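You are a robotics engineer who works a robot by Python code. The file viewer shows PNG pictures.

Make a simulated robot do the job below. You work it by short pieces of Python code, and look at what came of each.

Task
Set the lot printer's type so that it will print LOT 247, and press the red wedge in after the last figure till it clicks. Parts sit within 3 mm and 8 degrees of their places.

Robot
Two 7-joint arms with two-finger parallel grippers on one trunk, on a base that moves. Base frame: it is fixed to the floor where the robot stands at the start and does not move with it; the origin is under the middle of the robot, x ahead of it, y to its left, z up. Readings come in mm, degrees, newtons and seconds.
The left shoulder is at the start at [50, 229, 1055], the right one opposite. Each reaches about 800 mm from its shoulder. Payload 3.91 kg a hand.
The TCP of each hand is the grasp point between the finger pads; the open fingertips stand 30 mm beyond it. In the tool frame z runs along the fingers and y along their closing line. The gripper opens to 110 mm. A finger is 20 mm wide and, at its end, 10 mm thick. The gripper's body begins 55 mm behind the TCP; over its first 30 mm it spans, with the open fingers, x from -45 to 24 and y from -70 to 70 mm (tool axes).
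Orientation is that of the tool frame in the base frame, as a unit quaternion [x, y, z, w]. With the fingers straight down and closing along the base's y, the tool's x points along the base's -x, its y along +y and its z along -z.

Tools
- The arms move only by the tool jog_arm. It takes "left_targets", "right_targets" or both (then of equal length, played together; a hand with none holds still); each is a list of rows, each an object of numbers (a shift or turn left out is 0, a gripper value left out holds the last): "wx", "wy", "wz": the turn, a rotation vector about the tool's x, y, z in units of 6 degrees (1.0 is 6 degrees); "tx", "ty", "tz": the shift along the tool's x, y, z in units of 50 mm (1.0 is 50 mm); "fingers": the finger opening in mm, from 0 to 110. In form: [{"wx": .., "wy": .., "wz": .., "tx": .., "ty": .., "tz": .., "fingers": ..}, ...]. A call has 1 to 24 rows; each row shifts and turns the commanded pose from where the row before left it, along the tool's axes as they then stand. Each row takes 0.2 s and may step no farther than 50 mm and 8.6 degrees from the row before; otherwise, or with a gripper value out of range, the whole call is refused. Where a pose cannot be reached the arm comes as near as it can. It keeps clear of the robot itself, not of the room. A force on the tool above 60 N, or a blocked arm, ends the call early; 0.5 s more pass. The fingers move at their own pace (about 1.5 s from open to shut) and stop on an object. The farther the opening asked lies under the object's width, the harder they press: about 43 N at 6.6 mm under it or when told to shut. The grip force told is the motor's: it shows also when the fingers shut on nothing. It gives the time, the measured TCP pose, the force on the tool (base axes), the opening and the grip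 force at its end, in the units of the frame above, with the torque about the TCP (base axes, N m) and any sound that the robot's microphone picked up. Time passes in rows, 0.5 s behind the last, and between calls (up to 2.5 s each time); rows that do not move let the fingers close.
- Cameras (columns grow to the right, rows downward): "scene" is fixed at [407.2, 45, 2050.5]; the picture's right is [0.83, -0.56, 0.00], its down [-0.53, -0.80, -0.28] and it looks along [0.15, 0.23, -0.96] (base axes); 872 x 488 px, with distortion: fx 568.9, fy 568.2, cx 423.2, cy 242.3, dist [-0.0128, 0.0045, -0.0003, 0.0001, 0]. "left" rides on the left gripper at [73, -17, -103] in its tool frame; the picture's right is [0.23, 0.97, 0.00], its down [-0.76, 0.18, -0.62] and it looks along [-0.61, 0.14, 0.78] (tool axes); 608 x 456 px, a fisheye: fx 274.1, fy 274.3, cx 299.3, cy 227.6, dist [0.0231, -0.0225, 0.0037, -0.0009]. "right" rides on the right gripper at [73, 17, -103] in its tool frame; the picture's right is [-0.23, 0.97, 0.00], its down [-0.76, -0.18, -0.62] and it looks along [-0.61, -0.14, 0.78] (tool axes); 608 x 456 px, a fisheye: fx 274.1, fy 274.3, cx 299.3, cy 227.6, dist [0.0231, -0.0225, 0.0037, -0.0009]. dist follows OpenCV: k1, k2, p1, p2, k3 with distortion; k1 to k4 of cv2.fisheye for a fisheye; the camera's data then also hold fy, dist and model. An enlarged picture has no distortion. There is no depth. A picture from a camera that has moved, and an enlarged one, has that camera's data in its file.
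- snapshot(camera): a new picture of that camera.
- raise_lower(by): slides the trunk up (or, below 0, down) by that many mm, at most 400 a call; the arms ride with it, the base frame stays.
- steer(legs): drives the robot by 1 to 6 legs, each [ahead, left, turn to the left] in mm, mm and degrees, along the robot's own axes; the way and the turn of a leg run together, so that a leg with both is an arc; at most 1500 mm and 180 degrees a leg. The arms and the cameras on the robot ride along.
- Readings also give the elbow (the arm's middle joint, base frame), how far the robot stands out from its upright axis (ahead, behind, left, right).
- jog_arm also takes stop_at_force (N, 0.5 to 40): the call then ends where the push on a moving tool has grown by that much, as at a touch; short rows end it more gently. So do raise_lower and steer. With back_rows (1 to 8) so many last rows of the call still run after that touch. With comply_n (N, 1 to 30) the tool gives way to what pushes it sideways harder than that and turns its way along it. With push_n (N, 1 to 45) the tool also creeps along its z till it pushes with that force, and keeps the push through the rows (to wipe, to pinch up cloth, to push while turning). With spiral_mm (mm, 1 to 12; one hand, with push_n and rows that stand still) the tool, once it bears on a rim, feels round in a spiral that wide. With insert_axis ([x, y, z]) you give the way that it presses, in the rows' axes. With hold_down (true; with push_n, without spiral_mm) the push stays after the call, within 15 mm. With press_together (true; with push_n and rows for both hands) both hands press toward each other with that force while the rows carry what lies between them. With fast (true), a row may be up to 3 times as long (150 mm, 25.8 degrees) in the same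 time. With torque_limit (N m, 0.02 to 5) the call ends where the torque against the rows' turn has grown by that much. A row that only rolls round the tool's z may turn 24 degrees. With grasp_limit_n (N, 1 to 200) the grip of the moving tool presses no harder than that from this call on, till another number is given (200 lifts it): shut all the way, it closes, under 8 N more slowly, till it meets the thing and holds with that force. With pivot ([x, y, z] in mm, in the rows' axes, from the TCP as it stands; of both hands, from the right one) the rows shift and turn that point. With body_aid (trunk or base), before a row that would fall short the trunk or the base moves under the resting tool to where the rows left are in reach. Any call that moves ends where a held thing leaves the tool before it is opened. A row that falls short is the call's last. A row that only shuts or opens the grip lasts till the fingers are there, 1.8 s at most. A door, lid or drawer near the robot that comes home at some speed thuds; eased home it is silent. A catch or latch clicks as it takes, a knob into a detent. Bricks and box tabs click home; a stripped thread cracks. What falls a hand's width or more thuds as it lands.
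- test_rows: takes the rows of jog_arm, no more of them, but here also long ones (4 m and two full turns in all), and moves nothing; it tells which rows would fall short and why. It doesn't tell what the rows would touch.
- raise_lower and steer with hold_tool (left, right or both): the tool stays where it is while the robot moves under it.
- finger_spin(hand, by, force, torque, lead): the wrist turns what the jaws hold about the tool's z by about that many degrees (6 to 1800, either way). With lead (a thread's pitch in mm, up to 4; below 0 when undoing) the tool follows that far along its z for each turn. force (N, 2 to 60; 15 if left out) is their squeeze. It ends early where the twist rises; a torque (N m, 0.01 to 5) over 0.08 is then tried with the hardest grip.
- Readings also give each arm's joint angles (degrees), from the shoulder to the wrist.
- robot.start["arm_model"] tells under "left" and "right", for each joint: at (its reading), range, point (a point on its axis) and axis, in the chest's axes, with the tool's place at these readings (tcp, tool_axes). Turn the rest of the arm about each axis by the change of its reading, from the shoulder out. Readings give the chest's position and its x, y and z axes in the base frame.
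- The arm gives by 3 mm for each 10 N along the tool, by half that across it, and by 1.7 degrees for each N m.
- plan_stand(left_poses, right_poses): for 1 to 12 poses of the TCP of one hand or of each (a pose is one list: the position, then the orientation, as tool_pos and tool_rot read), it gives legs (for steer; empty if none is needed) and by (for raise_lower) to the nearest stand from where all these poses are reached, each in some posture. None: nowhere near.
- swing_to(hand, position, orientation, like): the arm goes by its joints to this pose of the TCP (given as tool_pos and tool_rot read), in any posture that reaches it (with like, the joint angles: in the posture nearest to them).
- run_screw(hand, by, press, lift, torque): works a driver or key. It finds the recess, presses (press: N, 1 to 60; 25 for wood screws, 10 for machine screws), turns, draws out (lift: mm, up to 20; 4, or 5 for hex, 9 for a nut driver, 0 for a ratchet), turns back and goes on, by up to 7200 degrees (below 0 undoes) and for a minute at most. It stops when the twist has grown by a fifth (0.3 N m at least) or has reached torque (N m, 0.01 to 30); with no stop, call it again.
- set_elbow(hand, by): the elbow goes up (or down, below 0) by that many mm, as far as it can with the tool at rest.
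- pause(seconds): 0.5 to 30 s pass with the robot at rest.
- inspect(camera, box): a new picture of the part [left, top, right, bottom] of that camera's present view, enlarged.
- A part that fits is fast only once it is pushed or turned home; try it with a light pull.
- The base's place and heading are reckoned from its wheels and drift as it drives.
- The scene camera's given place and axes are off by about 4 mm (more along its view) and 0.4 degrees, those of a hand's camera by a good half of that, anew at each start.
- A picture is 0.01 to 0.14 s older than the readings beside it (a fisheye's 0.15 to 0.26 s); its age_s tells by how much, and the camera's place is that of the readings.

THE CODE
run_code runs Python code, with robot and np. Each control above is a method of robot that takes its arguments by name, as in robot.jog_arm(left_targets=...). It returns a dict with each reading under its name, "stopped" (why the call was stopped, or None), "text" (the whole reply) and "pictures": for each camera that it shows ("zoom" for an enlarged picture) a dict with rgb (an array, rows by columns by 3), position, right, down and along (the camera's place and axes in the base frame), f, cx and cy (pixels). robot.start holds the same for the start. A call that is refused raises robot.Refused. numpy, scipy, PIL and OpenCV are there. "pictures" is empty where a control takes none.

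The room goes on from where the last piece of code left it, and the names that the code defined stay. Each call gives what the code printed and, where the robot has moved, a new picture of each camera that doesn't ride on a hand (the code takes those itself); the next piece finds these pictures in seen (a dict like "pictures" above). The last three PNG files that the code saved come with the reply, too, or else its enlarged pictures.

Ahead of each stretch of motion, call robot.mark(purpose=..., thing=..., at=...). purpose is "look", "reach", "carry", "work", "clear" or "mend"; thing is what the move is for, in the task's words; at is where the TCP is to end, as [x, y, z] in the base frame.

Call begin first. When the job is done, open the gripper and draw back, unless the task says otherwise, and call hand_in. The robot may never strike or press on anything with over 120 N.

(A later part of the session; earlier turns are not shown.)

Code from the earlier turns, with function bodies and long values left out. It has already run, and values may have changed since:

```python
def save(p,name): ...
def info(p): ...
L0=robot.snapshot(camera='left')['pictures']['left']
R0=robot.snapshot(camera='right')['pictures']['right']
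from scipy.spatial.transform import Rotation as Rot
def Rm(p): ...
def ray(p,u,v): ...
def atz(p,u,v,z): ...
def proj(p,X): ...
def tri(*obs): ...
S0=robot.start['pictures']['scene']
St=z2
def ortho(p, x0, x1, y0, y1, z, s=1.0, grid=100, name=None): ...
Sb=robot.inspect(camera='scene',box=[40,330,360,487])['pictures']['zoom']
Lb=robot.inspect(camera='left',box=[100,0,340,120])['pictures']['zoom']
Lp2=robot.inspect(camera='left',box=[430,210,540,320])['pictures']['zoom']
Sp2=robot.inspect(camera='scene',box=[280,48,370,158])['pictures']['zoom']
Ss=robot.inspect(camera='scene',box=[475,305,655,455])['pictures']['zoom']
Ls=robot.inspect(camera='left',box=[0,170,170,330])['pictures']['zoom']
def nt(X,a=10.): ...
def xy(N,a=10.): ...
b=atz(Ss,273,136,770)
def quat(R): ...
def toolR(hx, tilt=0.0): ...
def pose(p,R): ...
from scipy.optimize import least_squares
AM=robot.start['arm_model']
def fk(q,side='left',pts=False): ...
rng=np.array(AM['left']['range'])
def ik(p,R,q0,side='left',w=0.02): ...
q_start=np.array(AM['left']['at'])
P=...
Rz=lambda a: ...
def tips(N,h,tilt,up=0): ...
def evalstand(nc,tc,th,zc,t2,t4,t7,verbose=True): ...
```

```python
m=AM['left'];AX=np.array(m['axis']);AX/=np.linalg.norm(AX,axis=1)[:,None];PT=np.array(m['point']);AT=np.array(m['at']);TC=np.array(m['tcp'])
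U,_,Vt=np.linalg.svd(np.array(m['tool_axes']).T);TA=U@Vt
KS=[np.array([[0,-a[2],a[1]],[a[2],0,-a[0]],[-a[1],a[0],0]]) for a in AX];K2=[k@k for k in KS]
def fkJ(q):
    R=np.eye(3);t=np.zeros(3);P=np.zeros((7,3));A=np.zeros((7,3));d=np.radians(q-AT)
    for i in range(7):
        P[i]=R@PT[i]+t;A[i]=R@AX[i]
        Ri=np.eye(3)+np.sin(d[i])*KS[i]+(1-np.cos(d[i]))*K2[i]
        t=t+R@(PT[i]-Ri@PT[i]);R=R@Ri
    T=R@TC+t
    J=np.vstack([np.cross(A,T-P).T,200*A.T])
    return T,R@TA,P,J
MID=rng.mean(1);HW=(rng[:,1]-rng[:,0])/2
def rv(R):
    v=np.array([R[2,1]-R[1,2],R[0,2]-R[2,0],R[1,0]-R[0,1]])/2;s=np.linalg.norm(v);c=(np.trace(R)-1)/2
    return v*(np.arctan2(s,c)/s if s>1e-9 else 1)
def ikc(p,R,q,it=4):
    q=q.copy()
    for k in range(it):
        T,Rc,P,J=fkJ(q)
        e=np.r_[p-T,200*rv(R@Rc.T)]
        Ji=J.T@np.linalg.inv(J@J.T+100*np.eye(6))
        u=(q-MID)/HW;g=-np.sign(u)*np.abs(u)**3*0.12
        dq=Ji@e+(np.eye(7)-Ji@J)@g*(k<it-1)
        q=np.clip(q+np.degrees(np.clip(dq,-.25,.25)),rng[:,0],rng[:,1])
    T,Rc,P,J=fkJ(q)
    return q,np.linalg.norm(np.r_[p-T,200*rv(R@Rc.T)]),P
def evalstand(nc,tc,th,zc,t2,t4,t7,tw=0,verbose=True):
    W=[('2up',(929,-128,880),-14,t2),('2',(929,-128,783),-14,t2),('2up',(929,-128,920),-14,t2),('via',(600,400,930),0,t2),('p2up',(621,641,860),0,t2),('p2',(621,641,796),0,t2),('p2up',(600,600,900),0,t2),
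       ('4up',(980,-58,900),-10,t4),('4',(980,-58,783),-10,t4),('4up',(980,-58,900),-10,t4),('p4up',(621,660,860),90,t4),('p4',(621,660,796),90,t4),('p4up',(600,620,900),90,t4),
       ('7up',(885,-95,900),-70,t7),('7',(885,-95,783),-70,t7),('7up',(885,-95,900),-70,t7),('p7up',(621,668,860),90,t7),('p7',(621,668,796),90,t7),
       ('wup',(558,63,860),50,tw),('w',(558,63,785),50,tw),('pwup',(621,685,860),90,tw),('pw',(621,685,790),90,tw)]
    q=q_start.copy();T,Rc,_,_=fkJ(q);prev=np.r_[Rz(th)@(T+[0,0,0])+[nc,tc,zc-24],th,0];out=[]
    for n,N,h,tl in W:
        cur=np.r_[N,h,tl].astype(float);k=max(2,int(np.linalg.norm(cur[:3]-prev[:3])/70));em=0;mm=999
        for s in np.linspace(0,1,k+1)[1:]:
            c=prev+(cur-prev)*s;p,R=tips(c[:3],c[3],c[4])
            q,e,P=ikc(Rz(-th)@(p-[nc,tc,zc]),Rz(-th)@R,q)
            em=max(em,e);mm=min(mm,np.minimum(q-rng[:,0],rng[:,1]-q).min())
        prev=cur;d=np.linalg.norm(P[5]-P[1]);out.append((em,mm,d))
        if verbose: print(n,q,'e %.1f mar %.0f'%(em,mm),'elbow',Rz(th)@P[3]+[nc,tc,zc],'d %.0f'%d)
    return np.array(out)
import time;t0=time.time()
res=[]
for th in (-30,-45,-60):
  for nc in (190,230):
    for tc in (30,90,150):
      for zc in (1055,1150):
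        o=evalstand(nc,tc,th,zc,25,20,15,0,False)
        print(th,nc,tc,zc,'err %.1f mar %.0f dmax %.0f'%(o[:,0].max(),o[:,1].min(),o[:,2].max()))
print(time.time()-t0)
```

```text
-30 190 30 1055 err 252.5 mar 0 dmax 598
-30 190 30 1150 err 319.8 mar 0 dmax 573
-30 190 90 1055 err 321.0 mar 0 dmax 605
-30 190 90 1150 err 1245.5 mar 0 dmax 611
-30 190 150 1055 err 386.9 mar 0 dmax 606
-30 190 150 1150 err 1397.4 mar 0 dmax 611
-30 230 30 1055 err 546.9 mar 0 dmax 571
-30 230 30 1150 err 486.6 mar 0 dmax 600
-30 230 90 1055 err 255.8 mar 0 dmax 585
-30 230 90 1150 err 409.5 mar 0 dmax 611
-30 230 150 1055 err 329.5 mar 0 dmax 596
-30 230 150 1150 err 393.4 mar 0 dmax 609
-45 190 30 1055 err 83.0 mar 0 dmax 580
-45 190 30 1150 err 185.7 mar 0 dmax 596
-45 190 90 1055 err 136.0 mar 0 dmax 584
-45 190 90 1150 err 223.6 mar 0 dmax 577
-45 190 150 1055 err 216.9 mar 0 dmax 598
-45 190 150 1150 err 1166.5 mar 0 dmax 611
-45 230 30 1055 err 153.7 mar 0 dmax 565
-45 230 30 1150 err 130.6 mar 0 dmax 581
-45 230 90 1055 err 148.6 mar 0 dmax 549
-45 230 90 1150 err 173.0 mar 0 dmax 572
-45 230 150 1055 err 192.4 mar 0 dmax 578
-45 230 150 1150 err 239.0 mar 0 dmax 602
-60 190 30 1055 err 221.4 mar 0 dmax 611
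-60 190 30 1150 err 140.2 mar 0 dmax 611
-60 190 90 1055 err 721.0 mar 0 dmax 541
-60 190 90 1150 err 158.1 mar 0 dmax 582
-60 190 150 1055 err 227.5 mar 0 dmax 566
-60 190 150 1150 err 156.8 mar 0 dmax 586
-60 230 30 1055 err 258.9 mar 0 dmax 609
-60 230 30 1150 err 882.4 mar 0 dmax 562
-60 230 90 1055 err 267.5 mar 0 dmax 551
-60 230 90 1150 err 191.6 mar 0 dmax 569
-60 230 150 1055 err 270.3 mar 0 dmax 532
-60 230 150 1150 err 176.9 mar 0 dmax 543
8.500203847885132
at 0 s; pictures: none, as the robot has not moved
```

```python
evalstand(210,60,-45,1055,25,20,15,0);print()
evalstand(210,100,-60,1100,25,20,15,0);
```

```text
2up [-60.8 145.3  37.3  69.6 104.  -54.1  58.7] e 0.0 mar 2 elbow [ 692.1  137.1 1168.7] d 524
2 [-66.  146.9  34.9  68.5  99.3 -44.   64.9] e 57.6 mar 0 elbow [ 696.8  123.1 1148.1] d 527
2up [-58.2 144.4  40.8  68.5 104.2 -59.7  56.3] e 0.0 mar 2 elbow [ 689.   144.8 1179. ] d 527
via [105.4 147.  -66.9 144.   97.4 -93.2  13.3] e 157.4 mar 0 elbow [365.8 488.8 996.1] d 227
p2up [ 127.6  147.   -63.8   88.3   64.2 -105.4  -36.5] e 156.1 mar 0 elbow [393.4 460.6 909.4] d 466
p2 [ 135.9  147.   -67.7   88.8   57.6 -101.9  -41.7] e 115.4 mar 0 elbow [411.  443.7 880.7] d 464
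p2up [ 131.6  147.   -56.7   99.9   63.7 -115.   -31.1] e 91.1 mar 0 elbow [398.9 453.7 896.7] d 423
4up [ 93.6  48.4 -87.   57.7  75.  -81.7  44.6] e 70.3 mar 0 elbow [ 717.6  185.3 1069.8] d 554
4 [ 79.7  47.7 -84.9  56.5  71.1 -69.9  47.1] e 0.0 mar 39 elbow [ 715.6  183.4 1016.7] d 556
4up [ 89.9  48.1 -79.7  57.7  70.6 -84.1  43.8] e 0.0 mar 31 elbow [ 717.9  183.7 1058.2] d 554
p4up [ 72.  147.  -96.2  92.   85.4 -69.9  79. ] e 39.9 mar 0 elbow [ 370.5  485.8 1130. ] d 452
p4 [  74.   147.  -106.7   90.6   82.6  -60.9   83. ] e 23.8 mar 0 elbow [ 367.4  488.1 1118.3] d 457
p4up [ 60.6 147.  -93.2 105.6  93.  -66.8  83.5] e 107.3 mar 0 elbow [ 384.8  471.6 1176.4] d 401
7up [ 72.2  48.2 -48.8  72.5  71.5 -97.1  -8.5] e 108.9 mar 0 elbow [ 713.1  193.4 1001.1] d 516
7 [ 60.9  49.1 -53.1  72.   70.4 -82.2  -9.6] e 0.0 mar 25 elbow [702.6 207.8 960.9] d 517
7up [ 74.6  49.5 -53.3  72.5  74.2 -95.2  -7.9] e 0.0 mar 20 elbow [ 714.4  197.8 1009.6] d 516
p7up [  63.   147.  -100.5   85.   101.5  -63.1   70.7] e 38.5 mar 0 elbow [ 380.1  475.9 1164.8] d 477
p7 [  68.4  144.6 -109.1   84.2   97.   -56.6   74.1] e 0.0 mar 0 elbow [ 384.5  485.2 1137.6] d 480
wup [  34.2   64.4  -18.1  144.    93.1 -115.   166.1] e 108.5 mar 0 elbow [669.6 315.8 950.2] d 227
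w [  22.7   69.2  -35.2  144.    70.6 -100.7  162.3] e 35.1 mar 0 elbow [652.9 344.9 949.6] d 227
pwup [  61.1  139.7 -107.    62.3  128.1  -71.4   47.7] e 95.7 mar 0 elbow [ 418.5  479.4 1158.2] d 543
pw [  74.1  138.  -112.3   61.5  117.9  -68.1   50.7] e 0.0 mar 8 elbow [ 414.2  492.7 1107.2] d 545

2up [-53.6 129.5  24.1  79.7  95.6 -49.6  68.9] e 0.0 mar 12 elbow [ 723.3  136.8 1206. ] d 494
2 [-66.  132.7  24.   75.1  92.1 -38.1  75.8] e 24.0 mar 0 elbow [ 728.3  104.8 1171.2] d 508
2up [-48.9 128.7  25.5  79.9  97.  -54.9  66. ] e 0.0 mar 8 elbow [ 719.7  148.3 1218.2] d 493
via [  41.3  147.  -128.5  144.   124.   -22.4  -22. ] e 263.1 mar 0 elbow [ 503.2  414.1 1280.6] d 227
p2up [  58.2  147.  -134.2   88.4  164.   -36.   -76.1] e 232.7 mar 0 elbow [ 479.2  453.6 1221.1] d 465
p2 [  67.8  147.  -137.8   85.2  164.   -30.7  -75.3] e 150.0 mar 0 elbow [ 469.6  468.7 1181.7] d 476
p2up [  49.   147.  -135.7  103.7  164.   -35.1  -79.7] e 209.3 mar 0 elbow [ 489.8  434.6 1254.8] d 408
4up [-45.8 133.8   2.1  70.4 126.2 -45.   45.4] e 193.2 mar 0 elbow [ 710.8  137.5 1235.6] d 522
4 [-66.  129.5  14.8  65.6 116.3 -36.4  52.2] e 5.2 mar 0 elbow [ 733.5  123.4 1164. ] d 534
4up [-48.  125.2  16.6  70.4 110.  -53.   51. ] e 0.0 mar 10 elbow [ 724.4  167.3 1208.3] d 522
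p4up [  47.7  147.  -130.4   90.9  120.6  -31.9   69. ] e 37.1 mar 0 elbow [ 493.2  430.7 1259.9] d 456
p4 [  54.8  145.1 -138.1   87.7  114.8  -25.8   75.8] e 8.9 mar 0 elbow [ 491.4  447.4 1229.8] d 468
p4up [  35.7  147.  -128.2  104.5  125.   -27.9   68.4] e 78.3 mar 0 elbow [ 512.6  398.  1297. ] d 405
7up [-41.9 118.4  21.   83.2 117.  -54.9  -7. ] e 90.9 mar 0 elbow [ 724.8  204.8 1202.1] d 483
7 [-63.  119.8  25.5  79.3 117.3 -39.6  -8.3] e 0.0 mar 3 elbow [ 738.6  171.7 1157.3] d 495
7up [-43.3 116.9  24.2  83.2 114.6 -56.5  -6. ] e 0.0 mar 14 elbow [ 726.8  208.6 1194.8] d 483
p7up [  50.1  147.  -131.7   84.1  133.   -37.1   55.6] e 62.7 mar 0 elbow [ 489.5  436.7 1251.2] d 480
p7 [  59.9  147.  -136.9   81.1  124.1  -33.2   62.2] e 15.3 mar 0 elbow [ 476.6  457.  1213.9] d 489
wup [-24.  147.  -21.6 144.  164.    1.2 104.2] e 119.6 mar 0 elbow [ 645.5  153.8 1326.2] d 227
w [-47.9 147.  -15.5 144.  164.   20.8 100.3] e 96.2 mar 0 elbow [ 685.4   81.5 1257.9] d 227
pwup [  63.7  147.  -131.2   60.4  143.4  -61.6   37.8] e 112.9 mar 0 elbow [ 474.7  462.5 1199.6] d 547
pw [  77.5  147.  -130.5   57.1  129.1  -59.9   42.6] e 24.9 mar 0 elbow [ 466.3  477.3 1141.6] d 555
at 0 s; pictures: none, as the robot has not moved
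```

```python
def ikbest(p,R,seed,hi2=80):
    lo=rng[:,0].copy();hi=rng[:,1].copy();hi[1]=hi2+15
    mid=(lo+hi)/2;hw=(hi-lo)/2
    q=np.array(seed,float)
    for k in range(40):
        T,Rc,P,J=fkJ(q)
        e=np.r_[p-T,200*rv(R@Rc.T)]
        Ji=J.T@np.linalg.inv(J@J.T+30*np.eye(6))
        g=(np.exp(-(q-lo)/12)-np.exp(-(hi-q)/12))*0.5
        dq=Ji@e+(np.eye(7)-Ji@J)@g*(k<36)
        q=np.clip(q+np.degrees(dq/max(1,np.abs(dq).max()/.3)),lo,hi)
    T,Rc,P,J=fkJ(q)
    return q,np.linalg.norm(np.r_[p-T,200*rv(R@Rc.T)]),P,np.minimum(q-lo,hi-q).min()
def ev2(nc,tc,th,zc,t2,t4,t7,tw=0,verbose=True):
    W=[('2',(929,-128,783),-14,t2),('2up',(929,-128,880),-14,t2),('p2',(621,641,796),0,t2),('p2up',(621,641,880),0,t2),
       ('4',(980,-58,783),-10,t4),('p4up',(621,660,880),90,t4),('p4',(621,660,796),90,t4),
       ('7',(885,-95,783),-70,t7),('7up',(885,-95,880),-70,t7),
       ('wup',(558,63,860),50,tw),('w',(558,63,785),50,tw),('pwup',(621,685,860),90,tw),('pw',(621,685,790),90,tw)]
    out=[]
    for n,N,h,tl in W:
        p,R=tips(N,h,tl);pc=Rz(-th)@(p-[nc,tc,zc]);Rc=Rz(-th)@R
        seed=[60,45,-50,75,70,-80,30] if N[1]<300 else [-30,50,50,75,70,-80,30]
        if n[0]=='w': seed=[0,50,-20,125,70,-80,130]
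        q,e,P,mm=ikbest(pc,Rc,seed)
        d=np.linalg.norm(P[5]-P[1]);out.append((e,mm,d))
        if verbose: print(n,q,'e %.1f mar %.0f'%(e,mm),'elbow',Rz(th)@P[3]+[nc,tc,zc],'d %.0f'%d)
    return np.array(out)
res=[]
for th,ncs in ((0,(280,310)),(-15,(250,280)),(-30,(210,250)),(-45,(190,230))):
  for nc in ncs:
    for tc in (-30,30,90):
      for zc in (1055,1130,1200):
        o=ev2(nc,tc,th,zc,25,25,15,0,False)
        o2=np.delete(o,[9,10],0)
        if o2[:,0].max()<2: print(th,nc,tc,zc,'mar %.0f dmax %.0f | wedge err %.1f mar %.0f'%(o2[:,1].min(),o2[:,2].max(),o[9:11,0].max(),o[9:11,1].min()))
```

```text
0 310 -30 1055 mar 8 dmax 588 | wedge err 0.0 mar 3
0 310 -30 1130 mar 10 dmax 603 | wedge err 0.0 mar 4
-15 250 -30 1055 mar 10 dmax 582 | wedge err 0.0 mar 1
-15 250 -30 1130 mar 18 dmax 597 | wedge err 0.0 mar 2
-15 250 30 1055 mar 6 dmax 608 | wedge err 0.0 mar 8
-15 280 -30 1055 mar 7 dmax 560 | wedge err 27.2 mar 0
-15 280 -30 1130 mar 16 dmax 572 | wedge err 17.4 mar 0
-15 280 -30 1200 mar 24 dmax 593 | wedge err 0.0 mar 3
-15 280 30 1055 mar 5 dmax 582 | wedge err 0.0 mar 4
-15 280 30 1130 mar 13 dmax 596 | wedge err 0.0 mar 5
-30 210 -30 1055 mar 8 dmax 600 | wedge err 23.3 mar 0
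-30 210 -30 1130 mar 9 dmax 611 | wedge err 16.1 mar 0
-30 210 30 1055 mar 3 dmax 583 | wedge err 0.0 mar 2
-30 210 30 1130 mar 11 dmax 598 | wedge err 0.0 mar 3
-30 210 90 1055 mar 1 dmax 611 | wedge err 0.0 mar 8
-30 250 -30 1055 mar 4 dmax 584 | wedge err 67.6 mar 0
-30 250 -30 1130 mar 13 dmax 596 | wedge err 60.9 mar 0
-30 250 30 1055 mar 1 dmax 548 | wedge err 27.3 mar 0
-30 250 30 1130 mar 9 dmax 563 | wedge err 16.9 mar 0
-30 250 30 1200 mar 17 dmax 586 | wedge err 0.0 mar 3
-30 250 90 1055 mar 1 dmax 577 | wedge err 0.0 mar 1
-30 250 90 1130 mar 8 dmax 592 | wedge err 0.0 mar 1
-45 190 30 1055 mar 2 dmax 580 | wedge err 36.4 mar 0
-45 190 30 1130 mar 10 dmax 591 | wedge err 30.0 mar 0
-45 190 30 1200 mar 13 dmax 610 | wedge err 0.0 mar 1
-45 190 90 1055 mar 0 dmax 572 | wedge err 0.0 mar 1
-45 190 90 1130 mar 7 dmax 587 | wedge err 0.0 mar 2
-45 190 90 1200 mar 15 dmax 609 | wedge err 0.0 mar 7
-45 230 30 1055 mar 0 dmax 565 | wedge err 77.7 mar 0
-45 230 30 1130 mar 8 dmax 577 | wedge err 71.4 mar 0
-45 230 30 1200 mar 17 dmax 596 | wedge err 29.9 mar 0
-45 230 90 1130 mar 7 dmax 553 | wedge err 20.7 mar 0
-45 230 90 1200 mar 13 dmax 576 | wedge err 0.0 mar 2
at 0 s; pictures: none, as the robot has not moved
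```

```python
for uv in [(28,30),(133,300),(190,440)]: print('baseboard foot',nt(atz(Lb,*uv,0)))
for uv in [(826,403),(770,470)]: print('table end',nt(atz(S0,*uv,763)))
for uv in [(270,205),(305,275)]: print('table end R',nt(atz(R0,*uv,763)))
for uv in [(225,0),(268,75)]: print('floor/wall R',nt(atz(R0,*uv,0)))
print('legs',nt(atz(L0,128,105,700)),nt(atz(L0,128,105,0)),nt(atz(L0,423,107,0)))
Sh=robot.inspect(camera='scene',box=[235,235,365,350])['pictures']['zoom'];save(Sh,'a.png')
Rw=robot.inspect(camera='right',box=[150,0,400,250])['pictures']['zoom'];save(Rw,'b.png')
Lf=robot.inspect(camera='left',box=[330,60,560,200])['pictures']['zoom'];save(Lf,'c.png')
```

```text
baseboard foot [ -63.  -643.4    0. ]
baseboard foot [ 261.3 -648.9    0. ]
baseboard foot [ 520.2 -646.8    0. ]
table end [1048.7 -633.6  763. ]
table end [ 848.6 -631.1  763. ]
table end R [ 516.2 -624.5  763. ]
table end R [ 693.1 -636.7  763. ]
floor/wall R [  23.2 -664.4    0. ]
floor/wall R [ 384.3 -649.4    0. ]
legs [ 430.1 -132.6  700. ] [ 573.7 -609.8    0. ] [546.  790.5   0. ]
at 0 s; pictures: a.png, b.png, c.png
```

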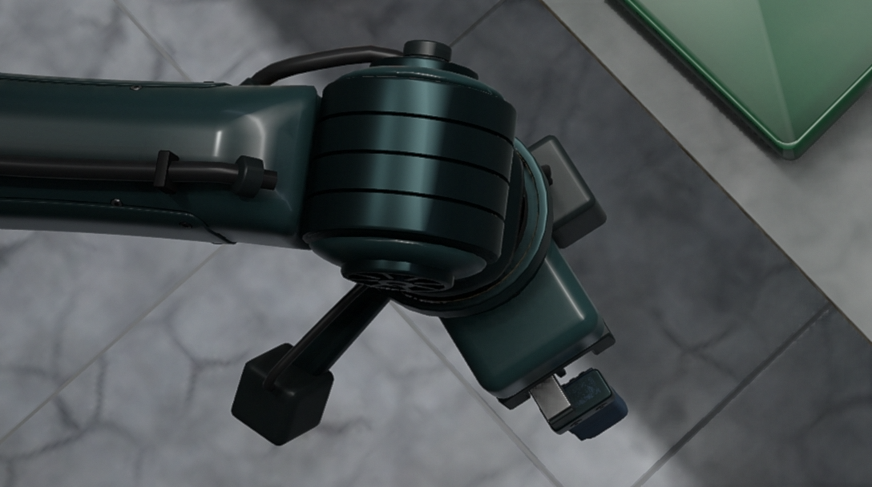

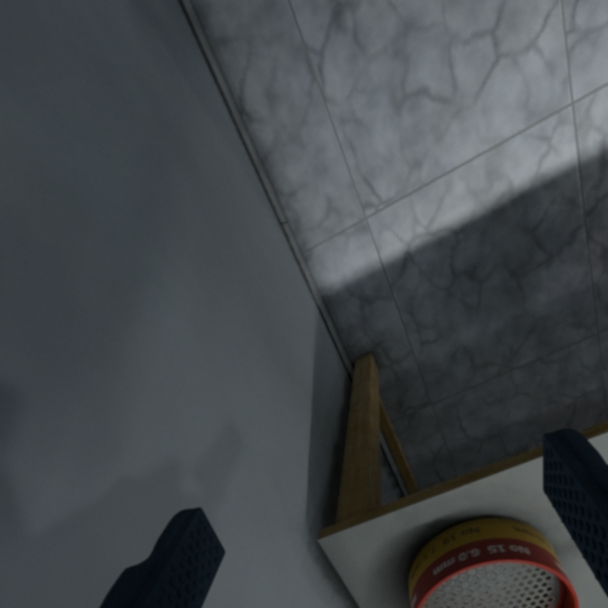

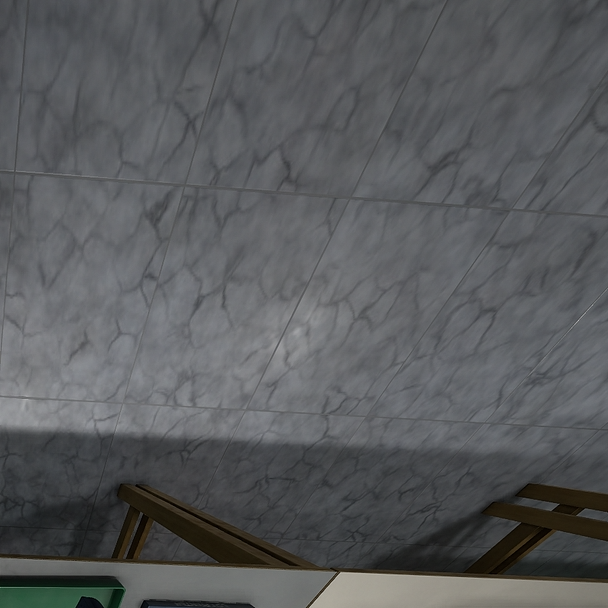

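```python
print('hand body end',atz(Sh,497,397,1215),atz(Sh,600,325,1215),'rail',atz(Sh,508,408,1165),atz(Sh,615,341,1165),'cam',atz(Sh,285,400,1220))
def ikb(p,R,seed,br):
    lo=rng[:,0].copy();hi=rng[:,1].copy()
    if br=='down': hi[1]=90
    else: lo[1]=90
    q=np.array(seed,float)
    for k in range(40):
        T,Rc,P,J=fkJ(q)
        e=np.r_[p-T,200*rv(R@Rc.T)]
        Ji=J.T@np.linalg.inv(J@J.T+30*np.eye(6))
        g=(np.exp(-(q-lo)/12)-np.exp(-(hi-q)/12))*0.5
        dq=Ji@e+(np.eye(7)-Ji@J)@g*(k<36)
        q=np.clip(q+np.degrees(dq/max(1,np.abs(dq).max()/.3)),lo,hi)
    T,Rc,P,J=fkJ(q)
    return q,np.linalg.norm(np.r_[p-T,200*rv(R@Rc.T)]),P,np.minimum(q-lo,hi-q).min()
def ev3(nc,tc,th,zc,br,t2=25,t4=15,t7=15,tw=0,verbose=True):
    W=[('2',(929,-128,780),-14,t2),('2up',(929,-128,860),-14,t2),('p2',(621,641,793),0,t2),('p2up',(621,641,860),0,t2),
       ('4',(980,-58,780),-10,t4),('p4up',(621,660,860),90,t4),('p4',(621,660,793),90,t4),
       ('7',(885,-95,780),-70,t7),('7up',(885,-95,860),-70,t7),
       ('wup',(558,63,840),50,tw),('w',(558,63,780),50,tw),('pwup',(621,685,860),90,tw),('pw',(621,685,790),90,tw)]
    out=[]
    for n,N,h,tl in W:
        R=toolR(h,tl);p=np.array(N)-30*R[:,2];pc=Rz(-th)@(p-[nc,tc,zc]);Rc=Rz(-th)@R
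        if br=='down':
            seed=[60,45,-50,75,70,-80,30] if N[1]<300 else [-30,50,50,75,70,-80,30]
            if n[0]=='w': seed=[0,50,-20,125,70,-80,130]
        else:
            seed=[-50,135,25,70,100,-60,50] if N[1]<300 else [30,135,-110,80,130,-50,30]
            if n[0]=='w': seed=[-30,130,30,130,130,-60,130]
        q,e,P,mm=ikb(pc,Rc,seed,br)
        d=np.linalg.norm(P[5]-P[1]);out.append((e,mm,d))
        if verbose: print(n,q,'e %.1f mar %.0f'%(e,mm),'elbow',Rz(th)@P[3]+[nc,tc,zc],'d %.0f'%d)
    return np.array(out)
for br,zs in (('down',(1055,1100,1150)),('up',(900,960,1020))):
  for th,ncs in ((-10,(310,)),(-20,(290,320)),(-30,(270,300)),(-45,(240,270)),(-60,(230,260))):
    tc=round(-515-(Rz(th)@[463,-442,0])[1])
    for nc in ncs:
      for zc in zs:
        o=ev3(nc,tc,th,zc,br,verbose=False)
        o2=np.delete(o,[9,10],0)
        if o2[:,0].max()<2: print(br,th,nc,tc,zc,'mar %.0f dmax %.0f | wedge err %.1f mar %.0f'%(o2[:,1].min(),o2[:,2].max(),o[9:11,0].max(),o[9:11,1].min()))
```

```text
hand body end [ 335.3  224.4 1215. ] [ 378.1  226.  1215. ] rail [ 332.3  229.5 1165. ] [ 377.9  228.6 1165. ] cam [ 274.6  263.1 1220. ]
down -10 310 1 1055 mar 6 dmax 592 | wedge err 6.7 mar 0
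down -10 310 1 1100 mar 11 dmax 598 | wedge err 1.5 mar 0
down -10 310 1 1150 mar 15 dmax 609 | wedge err 0.0 mar 3
down -20 290 59 1055 mar 1 dmax 596 | wedge err 9.1 mar 0
down -20 290 59 1100 mar 6 dmax 603 | wedge err 7.0 mar 0
down -20 320 59 1055 mar 1 dmax 571 | wedge err 26.2 mar 0
down -20 320 59 1100 mar 5 dmax 578 | wedge err 29.1 mar 0
down -20 320 59 1150 mar 10 dmax 589 | wedge err 0.0 mar 1
down -30 270 99 1055 mar 0 dmax 594 | wedge err 23.9 mar 0
down -30 270 99 1100 mar 4 dmax 600 | wedge err 18.2 mar 0
down -30 270 99 1150 mar 8 dmax 611 | wedge err 0.0 mar 2
down -30 300 99 1055 mar 0 dmax 569 | wedge err 43.9 mar 0
down -30 300 99 1100 mar 3 dmax 576 | wedge err 39.8 mar 0
down -30 300 99 1150 mar 8 dmax 587 | wedge err 4.6 mar 0
down -45 240 125 1100 mar 3 dmax 582 | wedge err 22.2 mar 0
down -45 240 125 1150 mar 7 dmax 593 | wedge err 0.0 mar 2
down -45 270 125 1100 mar 2 dmax 557 | wedge err 39.4 mar 0
down -45 270 125 1150 mar 7 dmax 568 | wedge err 6.0 mar 0
down -60 230 107 1100 mar 3 dmax 541 | wedge err 77.6 mar 0
down -60 230 107 1150 mar 8 dmax 552 | wedge err 59.0 mar 0
down -60 260 107 1100 mar 3 dmax 533 | wedge err 86.7 mar 0
down -60 260 107 1150 mar 8 dmax 544 | wedge err 78.3 mar 0
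at 0 s; pictures: none, as the robot has not moved
```

```python
ev3(315,0,-10,1100,'down');print()
ev3(250,110,-50,930,'up');print()
r=robot.test_rows(left_targets=[{'tx':-3,'tz':3},{'ty':6},{'tx':-3}]);print(r)
```

```text
2 [ 71.4   1.9 -81.2  57.3  49.9 -71.2  54.5] e 0.0 mar 25 elbow [ 693.2  156.3 1003.9] d 555
2up [ 81.3   3.9 -83.1  62.3  59.  -76.9  55.9] e 0.0 mar 27 elbow [ 707.   164.6 1055.4] d 543
p2 [-35.9  39.1  71.4  91.4  64.7 -88.4 -37. ] e 0.0 mar 27 elbow [313.6 446.4 911.2] d 455
p2up [-41.   44.5  78.6  94.4  70.1 -94.5 -31.7] e 0.0 mar 21 elbow [313.  467.5 940.8] d 444
4 [ 74.9   0.2 -76.5  35.3  61.7 -73.   35.9] e 0.0 mar 23 elbow [ 696.8  146.4 1023.8] d 593
p4up [ -44.4   57.3   67.3   94.4   52.8 -103.3   68.9] e 0.0 mar 12 elbow [351.8 501.1 986.1] d 444
p4 [-38.2  52.2  57.2  91.9  46.8 -96.3  67.8] e 0.0 mar 19 elbow [349.  485.7 954.3] d 453
7 [ 72.1  11.9 -79.5  63.5  74.  -73.3 -10. ] e 0.0 mar 35 elbow [ 701.   209.6 1009. ] d 540
7up [ 82.4  13.6 -82.3  67.5  82.8 -77.7  -7. ] e 0.0 mar 37 elbow [ 712.4  217.  1062.3] d 530
wup [ 77.3  35.8 -89.9 144.   78.1 -94.2 168.9] e 6.7 mar 0 elbow [ 685.6  334.6 1042.1] d 227
w [ 58.7  37.  -88.1 141.4  60.9 -98.4 161.8] e 0.0 mar 3 elbow [652.5 346.3 965.8] d 240
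pwup [ -43.6   65.2   68.5   72.2   65.7 -104.5   58. ] e 0.0 mar 11 elbow [ 382.8  514.3 1013.1] d 516
pw [-36.5  61.1  57.1  69.6  62.6 -96.6  56.3] e 0.0 mar 18 elbow [381.9 504.5 984.8] d 524

2 [-57.5 141.4  43.5  76.8  96.9 -62.8  68.3] e 0.0 mar 6 elbow [ 738.6  168.4 1052.3] d 503
2up [-53.6 141.2  50.8  72.   98.6 -73.7  62.4] e 0.0 mar 6 elbow [ 731.9  175.3 1069. ] d 517
p2 [  41.1  147.  -121.8  106.3  164.   -44.1  -73.3] e 221.3 mar 0 elbow [ 486.7  469.  1111.9] d 398
p2up [  35.3  147.  -117.9  105.9  164.   -55.   -72.2] e 267.7 mar 0 elbow [ 500.4  453.6 1129. ] d 399
4 [-56.9 138.1  36.8  63.  114.  -67.2  49.1] e 0.0 mar 9 elbow [ 743.6  186.2 1046.8] d 541
p4up [  16.3  147.  -115.9   98.9  161.1  -47.1   35.1] e 128.1 mar 0 elbow [ 547.9  397.5 1167.6] d 427
p4 [  21.6  147.  -117.6  101.   155.1  -37.6   41.5] e 78.0 mar 0 elbow [ 533.6  414.2 1159.3] d 419
7 [-50.1 132.6  37.8  81.6 119.9 -60.5  -2. ] e 0.0 mar 14 elbow [ 740.6  224.  1058. ] d 488
7up [-46.4 132.8  45.5  76.3 120.1 -73.2  -2.8] e 0.0 mar 14 elbow [ 733.5  228.7 1072.3] d 504
wup [ -2.9 133.5  33.5 144.  137.6 -69.7 159.7] e 0.2 mar 0 elbow [ 642.2  337.1 1150.1] d 227
w [-10.4 137.3  27.1 144.  125.9 -56.5 164.8] e 45.7 mar 0 elbow [ 651.9  304.1 1156.9] d 227
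pwup [  36.   147.  -112.2   74.6  153.5  -72.8   35.6] e 85.4 mar 0 elbow [ 500.4  454.7 1127.6] d 510
pw [  39.8  147.  -117.3   78.4  152.8  -63.    36.5] e 49.5 mar 0 elbow [ 490.9  465.1 1116.5] d 498

{'stopped': None, 'text': 'left hand would fall short: row 3 (row 3: joint 1 at its end (1 is at the shoulder); short by 126.0 mm and 0.0 degrees; no clear posture reaches the last pose from here; it does with the base 200.0 mm ahead and 0.0 to the left; with body_aid the robot looks for a place from which the rows are in reach)', 'left hand would fall short': 'row 3 (row 3: joint 1 at its end (1 is at the shoulder); short by 126.0 mm and 0.0 degrees; no clear posture reaches the last pose from here; it does with the base 200.0 mm ahead and 0.0 to the left; with body_aid the robot looks for a place from which the rows are in reach)', 'pictures': {}}
at 0 s; pictures: scene
```

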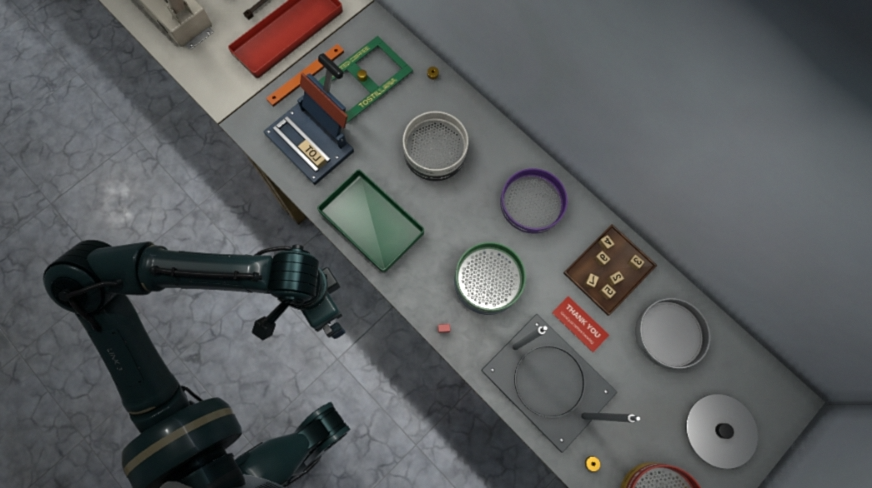

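```python
print('chest front',atz(S0,262,487,1100),atz(S0,240,472,1120))
# figure tops from ortho picture (x1=1030,y1=130,s=4,z=790)
def o2b(u,v): return np.array([1030-v/4,130-u/4,790.])
FIG={}
for n,c in {'2':[(348,352),(429,358),(421,460),(341,454)],'4':[(126,225),(125,304),(21,302),(22,223)],'7':[(339,630),(270,668),(222,578),(291,543)],'5':[(485,500),(497,578),(394,594),(382,515)],'9':[(217,348),(225,426),(122,438),(113,359)]}.items():
    C=np.array([o2b(*p) for p in c]);FIG[n]=C
    up=(C[0]+C[1]-C[2]-C[3])/2;w=(C[1]+C[2]-C[0]-C[3])/2
    print(n,C.mean(0),nt(C.mean(0)),'up',np.degrees(np.arctan2(up[1],up[0])).round(1),np.linalg.norm(up).round(1),np.linalg.norm(w).round(1))
base=np.array([305,60,1090.])
R=toolR(-4,25);p=np.array([934,34,850])-30*R[:,2]
for seed in ([60,45,-50,75,70,-80,30],):
    qh,e,P,mm=ikb(p-base,R,seed,'down');print(qh,e,mm,P[3]+base)
p0=fkJ(q_start)[0]+base
for s in np.linspace(0,1,11):
    T,Rc,P,_=fkJ(q_start+(qh-q_start)*s);T=T+base;d=(p-p0)/np.linalg.norm(p-p0)
    print(round(s,1),T,'off %.0f'%np.linalg.norm(np.cross(T-p0,d)),'z',Rc[:,2],'elbow',P[3]+base)
```

```text
chest front [ 131.9   83.5 1100. ] [ 120.2  120.  1120. ]
2 [928.5  33.8 790. ] [ 920.3 -127.9  790. ] up -4.2 25.6 20.2
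4 [964.1 111.6 790. ] [968.9 -57.5 790. ] up -91.1 26.0 19.8
7 [878.8  59.9 790. ] [875.9 -93.6 790. ] up -151.5 25.2 19.5
5 [893.3  20.1 790. ] [ 883.2 -135.3  790. ] up -81.4 26.0 19.9
9 [931.8  87.7 790. ] [932.9 -75.5 790. ] up -83.7 26.0 19.7
[ 81.5   2.4 -83.2  60.3  59.1 -76.6  55.5] 4.838981541406019e-12 25.419199272674362 [ 662.5  282.2 1046.3]
0.0 [ 664.6  342.6 1135.6] off 0 z [ 0.  0. -1.] elbow [ 418.7  513.  1295.6]
0.1 [ 682.7  431.5 1129.1] off 80 z [ 0.1 -0.1 -1. ] elbow [ 382.7  557.  1244.6]
0.2 [ 693.9  502.5 1089.2] off 157 z [ 0.2 -0.2 -0.9] elbow [ 365.3  586.2 1179.9]
0.3 [ 711.3  539.1 1023.2] off 228 z [ 0.3 -0.3 -0.9] elbow [ 370.2  598.6 1110.3]
0.4 [741.4 532.7 947.6] off 277 z [ 0.3 -0.4 -0.9] elbow [ 397.3  593.5 1045.4]
0.5 [782.3 484.5 880.4] off 295 z [ 0.2 -0.5 -0.9] elbow [442.6 571.2 994.2]
0.6 [826.  404.4 834.1] off 277 z [ 0.2 -0.5 -0.9] elbow [499.  533.2 963. ]
0.7 [863.9 307.2 813.3] off 228 z [ 0.1 -0.4 -0.9] elbow [557.7 481.9 955.1]
0.8 [891.5 207.6 815.8] off 160 z [ 0.1 -0.3 -0.9] elbow [609.4 420.5 969.6]
0.9 [909.8 115.8 837.7] off 83 z [ 0.2 -0.2 -1. ] elbow [ 646.2  352.6 1002.4]
1.0 [921.4  34.9 877.2] off 0 z [ 0.4 -0.  -0.9] elbow [ 662.5  282.2 1046.3]
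at 0 s; pictures: none, as the robot has not moved
```

```python
from scipy.optimize import minimize
base=np.array([305,60,1100.])
R=toolR(-4,25);ph=np.array([922,34,860])-30*R[:,2]
qh,e,P,mm=ikb(ph-base,R,[60,45,-50,75,70,-80,30],'down');print(qh,P[3]+base)
def seg(qa,qb,n=12):
    Ts=np.array([fkJ(qa+(qb-qa)*s)[0] for s in np.linspace(0,1,n)])+base
    d=Ts[-1]-Ts[0];L=np.linalg.norm(d);d/=L
    s=np.clip((Ts-Ts[0])@d,0,L)
    return Ts,np.linalg.norm(Ts-Ts[0]-s[:,None]*d,axis=1).max()
def cost(x):
    qv=x[:7];qe,e,P=ikc(ph-base,R,qh+x[7]*NS,1)
    A,da=seg(q_start,qv);B,db=seg(qv,qe)
    c=(np.linalg.norm(qv-q_start)+np.linalg.norm(qe-qv))*1.0
    Ts=np.vstack([A,B]);c+=0.3*np.linalg.norm(np.diff(Ts,axis=0),axis=1).sum()
    c+=max(0,da-130)**2*.05+max(0,db-130)**2*.05+e
    c+=(np.maximum(0,1000-A[:,2])**2).sum()*.05+(np.maximum(0,np.linspace(1000,ph[2],12)-10-B[:,2])**2).sum()*.05
    c+=(np.maximum(0,Ts[:,0]-930)**2).sum()*.05
    for q in (qv,qe): c+=(np.maximum(0,12-np.minimum(q-rng[:,0],rng[:,1]-q))**2).sum()
    return c
J=fkJ(qh)[3];NS=np.linalg.svd(J)[2][-1];print(NS)
s=minimize(cost,np.r_[(q_start+qh)/2+[10,0,0,10,0,0,0],0],method='Powell',options={'maxfev':2500,'xtol':.1,'ftol':1e-3})
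qv=s.x[:7];qe=ikc(ph-base,R,qh+s.x[7]*NS,1)[0];print(s.fun,qv,qe)
for qa,qb in ((q_start,qv),(qv,qe)):
    print('dev',seg(qa,qb)[1])
    for t in np.linspace(0,1,7):
        T,Rc,P,_=fkJ(qa+(qb-qa)*t);print(T+base,'z',Rc[:,2],'x',Rc[:,0],'elbow',P[3]+base)
```

```text
[ 81.6   4.  -84.1  64.6  59.1 -77.5  58.2] [ 662.6  290.7 1056.7]
[-0.4 -0.   0.6  0.  -0.6 -0.3 -0.2]
413.8301626478365 [ 28.6  66.3   9.3 120.7 117.3 -75.3  44.3] [ 77.1   3.2 -76.4  64.6  52.3 -81.3  55.5]
dev 51.33142508723737
[ 664.6  342.6 1145.6] z [ 0.  0. -1.] x [-1. -0. -0.] elbow [ 418.7  513.  1305.6]
[ 662.5  371.6 1143.2] z [ 0.1 -0.1 -1. ] x [-1.  -0.1 -0.1] elbow [ 389.4  550.2 1264.7]
[ 662.9  387.8 1135. ] z [ 0.2 -0.3 -0.9] x [-1.  -0.2 -0.2] elbow [ 370.9  577.5 1214. ]
[ 667.1  389.9 1125.3] z [ 0.3 -0.4 -0.8] x [-1.  -0.2 -0.2] elbow [ 365.6  594.  1157.8]
[ 675.   377.3 1118.4] z [ 0.4 -0.6 -0.7] x [-0.9 -0.2 -0.3] elbow [ 374.5  599.  1100.7]
[ 684.4  351.1 1118.6] z [ 0.4 -0.7 -0.6] x [-0.9 -0.2 -0.3] elbow [ 396.8  592.3 1047.6]
[ 691.5  313.1 1128.8] z [ 0.4 -0.8 -0.4] x [-0.9 -0.2 -0.4] elbow [ 430.7  574.1 1002.6]
dev 62.65820139588805
[ 691.5  313.1 1128.8] z [ 0.4 -0.8 -0.4] x [-0.9 -0.2 -0.4] elbow [ 430.7  574.1 1002.6]
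[ 758.9  301.2 1081.7] z [ 0.4 -0.8 -0.4] x [-0.9 -0.3 -0.2] elbow [476.1 544.3 971. ]
[ 814.3  254.9 1026. ] z [ 0.3 -0.8 -0.5] x [-0.9 -0.3 -0.1] elbow [525.5 504.5 955.1]
[851.5 187.3 971.7] z [ 0.3 -0.7 -0.7] x [-1.  -0.2 -0.1] elbow [573.2 456.6 955.7]
[872.4 118.6 924.9] z [ 0.2 -0.6 -0.8] x [-1.  -0.2 -0.1] elbow [614.  402.7 971.5]
[887.5  66.  892.8] z [ 0.3 -0.3 -0.9] x [-1.  -0.1 -0.2] elbow [643.5 345.4 999.5]
[909.3  34.9 887.2] z [ 0.4 -0.  -0.9] x [-0.9  0.1 -0.4] elbow [ 658.8  287.  1035.3]
at 0 s; pictures: none, as the robot has not moved
```

```python
LOG=[]
def keep(r):
    global cur
    cur=r;LOG.append(r)
    ks=['stopped','left_tool_pos','left_tool_rot','left_contact_force','left_torque','left_gripper_width','left_grip_force','left_joint angles','left_elbow','chest position']
    print(' | '.join('%s %s'%(k.replace('left_',''),r.get(k)) for k in ks))
    ex=[l for l in r['text'].split('\n') if not l.startswith(('left_','right_','time_s','trunk','robot x','stands','chest'))]
    if ex: print('  TEXT:',ex)
    return r
robot.mark(purpose='reach',thing='figure 2',at=[909,35,887])
r=keep(robot.raise_lower(by=45))
r=keep(robot.steer(legs=[[305,60,0]]));print(r['text'])
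```

```text
stopped None | tool_pos [359.5, 282.6, 1145.5] | tool_rot [0.0, 1.0, 0.001, 0.0] | contact_force [0.0, 0.7, 0.0] | torque [0.03, -0.01, 0.02] | gripper_width 110.2 | grip_force 0.1 | joint angles [-13.0, 131.6, 37.2, 107.4, 134.2, -93.2, 37.5] | elbow [112.8, 457.3, 1304.7] | chest position [0.4, -0.6, 1099.3]
stopped None | tool_pos [656.2, 345.8, 1144.2] | tool_rot [-0.006, 1.0, 0.0, 0.0] | contact_force [-0.3, 0.3, 0.3] | torque [-0.01, 0.02, 0.0] | gripper_width 110.2 | grip_force 0.0 | joint angles [-13.0, 131.6, 37.2, 107.5, 134.1, -93.2, 37.5] | elbow [410.3, 512.1, 1306.3] | chest position [299.5, 58.9, 1099.3]
time_s: 3.6
left_tool_pos: [656.2, 345.8, 1144.2]
left_tool_rot: [-0.006, 1.0, 0.0, 0.0]
left_contact_force: [-0.3, 0.3, 0.3]
left_torque: [-0.01, 0.02, 0.0]
left_gripper_width: 110.2
left_grip_force: 0.0
left_joint angles: [-13.0, 131.6, 37.2, 107.5, 134.1, -93.2, 37.5]
left_elbow: [410.3, 512.1, 1306.3]
right_tool_pos: [766.8, -378.5, 1069.7]
right_tool_rot: [-0.005, 1.0, 0.001, 0.001]
right_contact_force: [-0.3, -0.3, 0.3]
right_torque: [-0.01, 0.03, 0.0]
right_gripper_width: 110.1
right_grip_force: 0.1
right_joint angles: [-30.1, 127.3, 27.9, 80.5, 122.5, -88.1, 8.5]
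right_elbow: [468.9, -409.5, 1260.1]
trunk travel left (down, up): [-319.0, 184.0]
robot x, y, heading: [300.5, 58.5, 0.6]
stands out: [508.0, 295.0, 528.0, 538.0]
chest position: [299.5, 58.9, 1099.3]
chest axes: [[0.9999, 0.011, -0.0003], [-0.011, 0.9999, -0.0001], [0.0003, 0.0001, 1.0]]
at 4 s; pictures: scene
```

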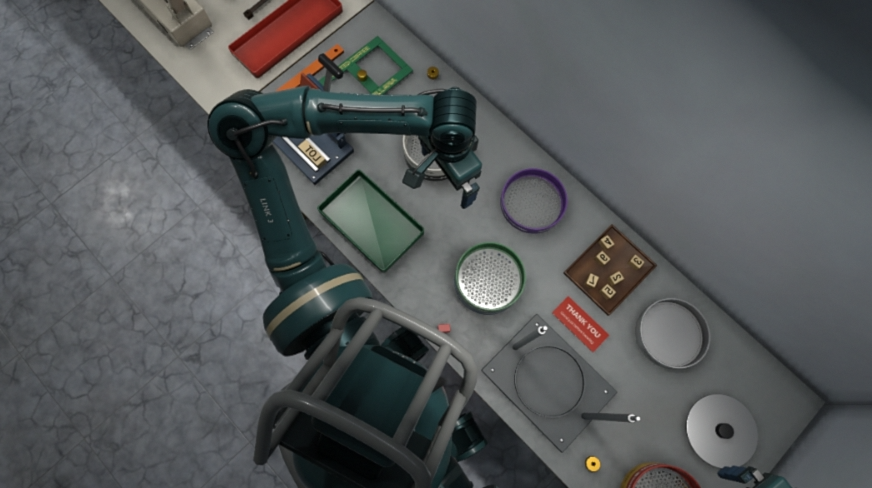

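```python
L1=robot.snapshot(camera='left')['pictures']['left'];save(L1,'a.png')
def zoomat(cam,P,X,half,name=None):
    u,v=proj(P,X)[0]
    z=robot.inspect(camera=cam,box=[int(u-half),int(v-half),int(u+half),int(v+half)])['pictures']['zoom']
    if name: save(z,name)
    return z
Lw1=zoomat('left',L1,[539,159,780],22,'b.png')
Lp1=zoomat('left',L1,[495,720,790],50,'c.png')
```

```text
Traceback (most recent call last):
  File "code19", line 7, in <module>
    Lw1=zoomat('left',L1,[539,159,780],22,'b.png')
  File "code19", line 4, in zoomat
    z=robot.inspect(camera=cam,box=[int(u-half),int(v-half),int(u+half),int(v+half)])['pictures']['zoom']
      ~~~~~~~~~~~~~^^^^^^^^^^^^^^^^^^^^^^^^^^^^^^^^^^^^^^^^^^^^^^^^^^^^^^^^^^^^^^^^^^
Refused: -20 is not a number from 0 to 456
at 4 s; pictures: a.png
```

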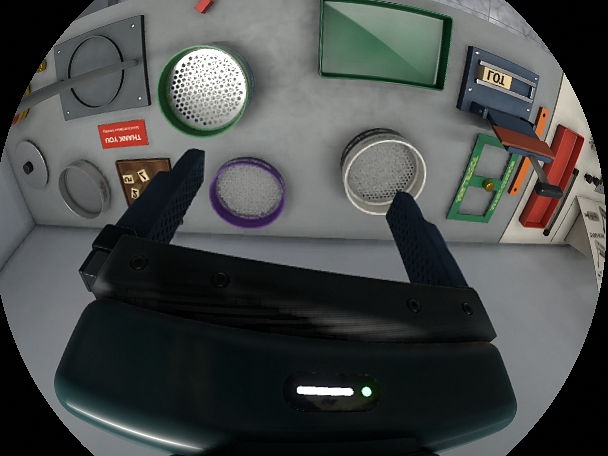

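```python
def zoomat(cam,P,X,half,name=None):
    u,v=proj(P,X)[0];H,W=P['rgb'].shape[:2]
    box=[max(0,int(u-half)),max(0,int(v-half)),min(W,int(u+half)),min(H,int(v+half))]
    z=robot.inspect(camera=cam,box=box)['pictures']['zoom']
    if name: save(z,name)
    return z
Lw1=zoomat('left',L1,[539,159,780],22,'a.png')
Lp1=zoomat('left',L1,[505,720,790],48,'b.png')
Lt1=zoomat('left',L1,[900,60,790],35,'c.png')
```

```text
at 4 s; pictures: a.png, b.png, c.png
```

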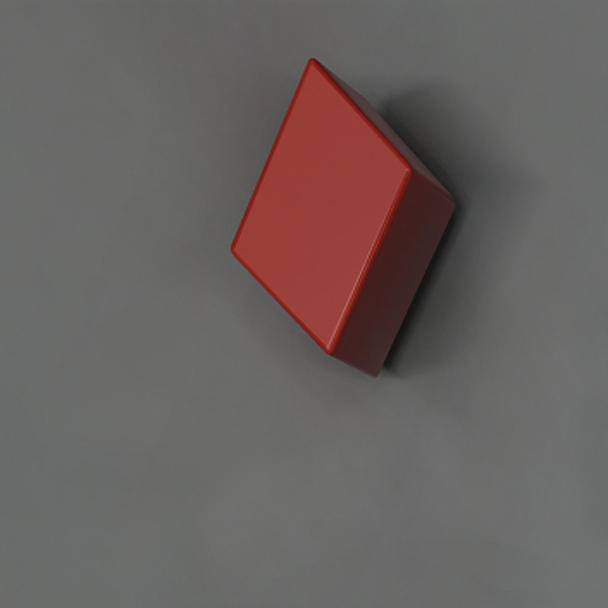

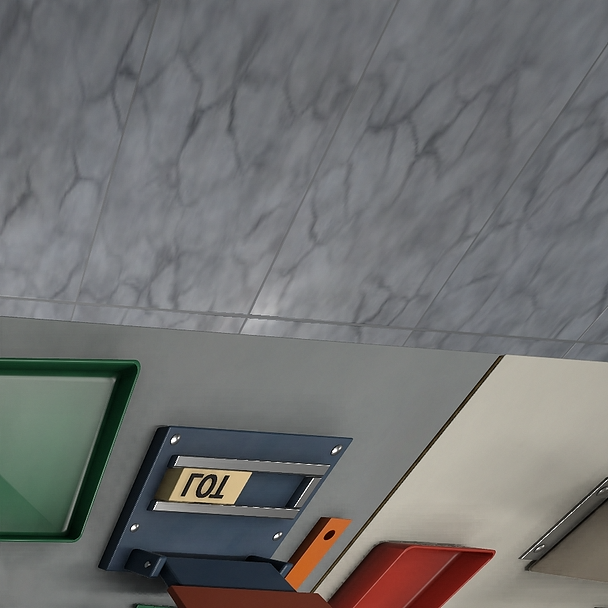

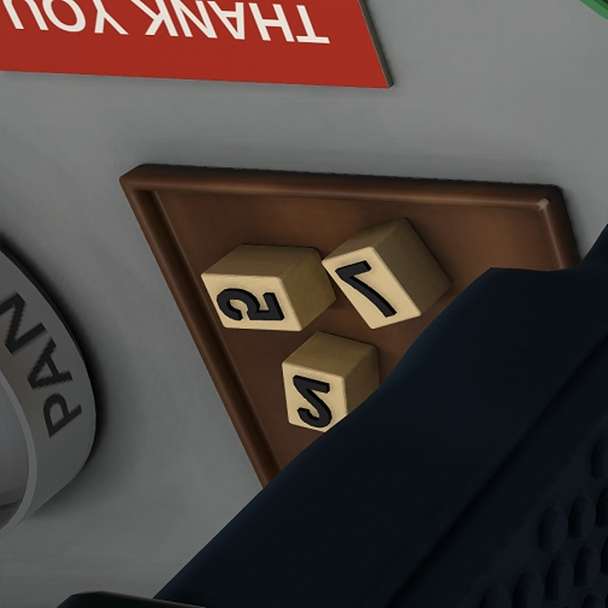

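```python
def stuv(X): return proj(St,X)[0]
for n,k,uv in [('5',0,(225,327)),('5',1,(201,277)),('5',2,(280,277)),('5',3,(301,330)),('7',0,(323,262)),('7',1,(372,247)),('7',2,(421,314)),('7',3,(372,328)),('2',2,(283,363)),('2',3,(343,377))]:
    X,e=tri((St,*stuv(FIG[n][k])),(Lt1,*uv));print(n,k,X,np.round(e,1),FIG[n][k])
def chest(r=None):
    r=r or cur
    return np.array(r['chest position']),np.array(r['chest axes']).T
cp,cR=chest();base=cp
R2=toolR(-4,25);ph=np.array([922,34,860])-30*R2[:,2]
qh,e,P,mm=ikb(cR.T@(ph-cp),cR.T@R2,[60,45,-50,75,70,-80,30],'down');print(qh,P[3]+base)
phc=cR.T@(ph-cp);Rc2=cR.T@R2
NS=np.linalg.svd(fkJ(qh)[3])[2][-1]
def cost(x):
    qv=x[:7];qe=qh
    A,da=seg(q_start,qv);B,db=seg(qv,qe)
    c=(np.linalg.norm(qv-q_start)+np.linalg.norm(qe-qv))*1.0
    Ts=np.vstack([A,B]);c+=0.3*np.linalg.norm(np.diff(Ts,axis=0),axis=1).sum()
    c+=max(0,da-110)**2*.05+max(0,db-110)**2*.05
    c+=(np.maximum(0,1040-A[:,2])**2).sum()*.05+(np.maximum(0,np.linspace(1040,ph[2],12)-5-B[:,2])**2).sum()*.05
    c+=(np.maximum(0,Ts[:,0]-915)**2).sum()*.05
    c+=max(0,np.degrees(np.arccos(-fkJ(qv)[1][2,2]))-30)**2*.5
    c+=(np.maximum(0,15-np.minimum(qv-rng[:,0],rng[:,1]-qv))**2).sum()+max(0,qv[1]-75)**2
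    return c
s=minimize(cost,np.array([35,65,-10,110,100,-90,45.]),method='Powell',options={'maxfev':2500,'xtol':.1,'ftol':1e-3})
qv=s.x[:7];print(s.fun,qv)
for qa,qb in ((q_start,qv),(qv,qh)):
    print('dev',seg(qa,qb)[1])
    for t in np.linspace(0,1,7):
        T,Rc,P,_=fkJ(qa+(qb-qa)*t);print(T+base,'z',Rc[:,2],'x',Rc[:,0],'elbow',P[3]+base)
```

```text
5 0 [914.3   9.8 775.8] [3.7 3.7] [905.    8.8 790. ]
5 1 [894.5   6.9 777.3] [4.1 4.1] [885.5   5.8 790. ]
5 2 [889.6  32.6 777. ] [3.1 3.1] [881.5  31.5 790. ]
5 3 [909.4  35.6 776.8] [3. 3.] [901.2  34.5 790. ]
7 0 [881.2  46.5 775.4] [3.3 3.3] [872.5  45.2 790. ]
7 1 [871.   63.9 776.6] [3.1 3.1] [863.   62.5 790. ]
7 2 [893.7  76.1 776.2] [2.9 2.9] [885.5  74.5 790. ]
7 3 [903.   58.8 776. ] [3.4 3.4] [894.2  57.2 790. ]
2 2 [924.7  26.2 775.5] [3.9 3.9] [915.   24.8 790. ]
2 3 [925.3  46.3 776.6] [3.5 3.5] [916.5  44.8 790. ]
[ 81.7   2.5 -83.8  61.9  59.3 -76.8  56.5] [ 657.2  281.3 1056.7]
441.58610076325976 [ 46.9  74.8  -4.9 128.5 109.5 -98.6  45.3]
dev 76.15239987165668
[ 659.1  341.5 1144.9] z [ 0.  0. -1.] x [-1. -0. -0.] elbow [ 413.2  511.9 1304.9]
[ 642.2  382.5 1143.8] z [ 0.1 -0.1 -1. ] x [-1.  -0.1 -0.1] elbow [ 375.8  545.2 1271.3]
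[ 628.7  406.8 1132.5] z [ 0.1 -0.1 -1. ] x [-1.  -0.1 -0.1] elbow [ 352.4  571.  1227.1]
[ 622.3  413.5 1116.2] z [ 0.2 -0.2 -1. ] x [-1.  -0.1 -0.2] elbow [ 345.7  588.5 1177.6]
[ 623.5  403.3 1101. ] z [ 0.3 -0.3 -0.9] x [-1.  -0.1 -0.2] elbow [ 356.6  597.1 1128.9]
[ 629.8  378.1 1091.7] z [ 0.3 -0.3 -0.9] x [-1.  -0.  -0.3] elbow [ 383.8  596.4 1087.1]
[ 636.8  340.9 1091.1] z [ 0.3 -0.4 -0.9] x [-0.9  0.  -0.4] elbow [ 423.8  586.6 1057.2]
dev 58.35167134331861
[ 636.8  340.9 1091.1] z [ 0.3 -0.4 -0.9] x [-0.9  0.  -0.4] elbow [ 423.8  586.6 1057.2]
[ 709.7  316.1 1068.6] z [ 0.3 -0.5 -0.8] x [-0.9 -0.1 -0.3] elbow [ 478.5  560.6 1025.1]
[ 775.5  268.2 1031. ] z [ 0.2 -0.6 -0.8] x [-1.  -0.1 -0.2] elbow [ 532.9  521.1 1007.1]
[825.9 202.3 985.5] z [ 0.2 -0.5 -0.8] x [-1.  -0.1 -0.2] elbow [ 581.9  470.4 1003.5]
[859.6 132.5 939.6] z [ 0.2 -0.4 -0.9] x [-1.  -0.1 -0.2] elbow [ 621.   411.4 1012.6]
[883.8  72.7 902.7] z [ 0.3 -0.2 -0.9] x [-1.  -0.  -0.3] elbow [ 646.8  347.3 1031.6]
[909.1  28.2 887.4] z [ 0.4 -0.  -0.9] x [-0.9  0.1 -0.4] elbow [ 657.2  281.3 1056.7]
at 4 s; pictures: none, as the robot has not moved
```

```python
def swing(p,R,like):
    return keep(robot.swing_to(hand='left',position=[float(v) for v in p],orientation=[float(v) for v in quat(R)],like=[float(v) for v in like]))
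T,Rc,_,_=fkJ(qv)
robot.mark(purpose='reach',thing='figure 2',at=[float(v) for v in ph])
r=swing(cR@T+cp,cR@Rc,qv)
L2=robot.snapshot(camera='left')['pictures']['left'];save(L2,'a.png')
if np.abs(np.array(r['left_joint angles'])-qv).max()<20 and not r['stopped']:
    r=swing(ph,R2,qh)
    L3=robot.snapshot(camera='left')['pictures']['left'];save(L3,'b.png')
```

```text
stopped None | tool_pos [634.7, 343.3, 1091.5] | tool_rot [0.056, 0.962, -0.193, 0.185] | contact_force [-0.2, 0.1, -0.2] | torque [0.01, 0.01, -0.02] | gripper_width 110.2 | grip_force 0.1 | joint angles [48.6, 79.7, -9.6, 128.8, 111.3, -93.6, 43.5] | elbow [400.3, 592.9, 1077.6] | chest position [300.4, 57.9, 1102.5]
stopped None | tool_pos [909.5, 33.7, 887.5] | tool_rot [0.036, 0.976, -0.006, 0.215] | contact_force [-0.2, 0.0, -0.1] | torque [0.03, 0.01, 0.0] | gripper_width 110.2 | grip_force 0.0 | joint angles [80.4, 2.0, -81.1, 61.6, 57.2, -78.5, 55.3] | elbow [656.5, 282.0, 1049.1] | chest position [300.4, 59.0, 1097.6]
at 9 s; pictures: scene, a.png, b.png
```

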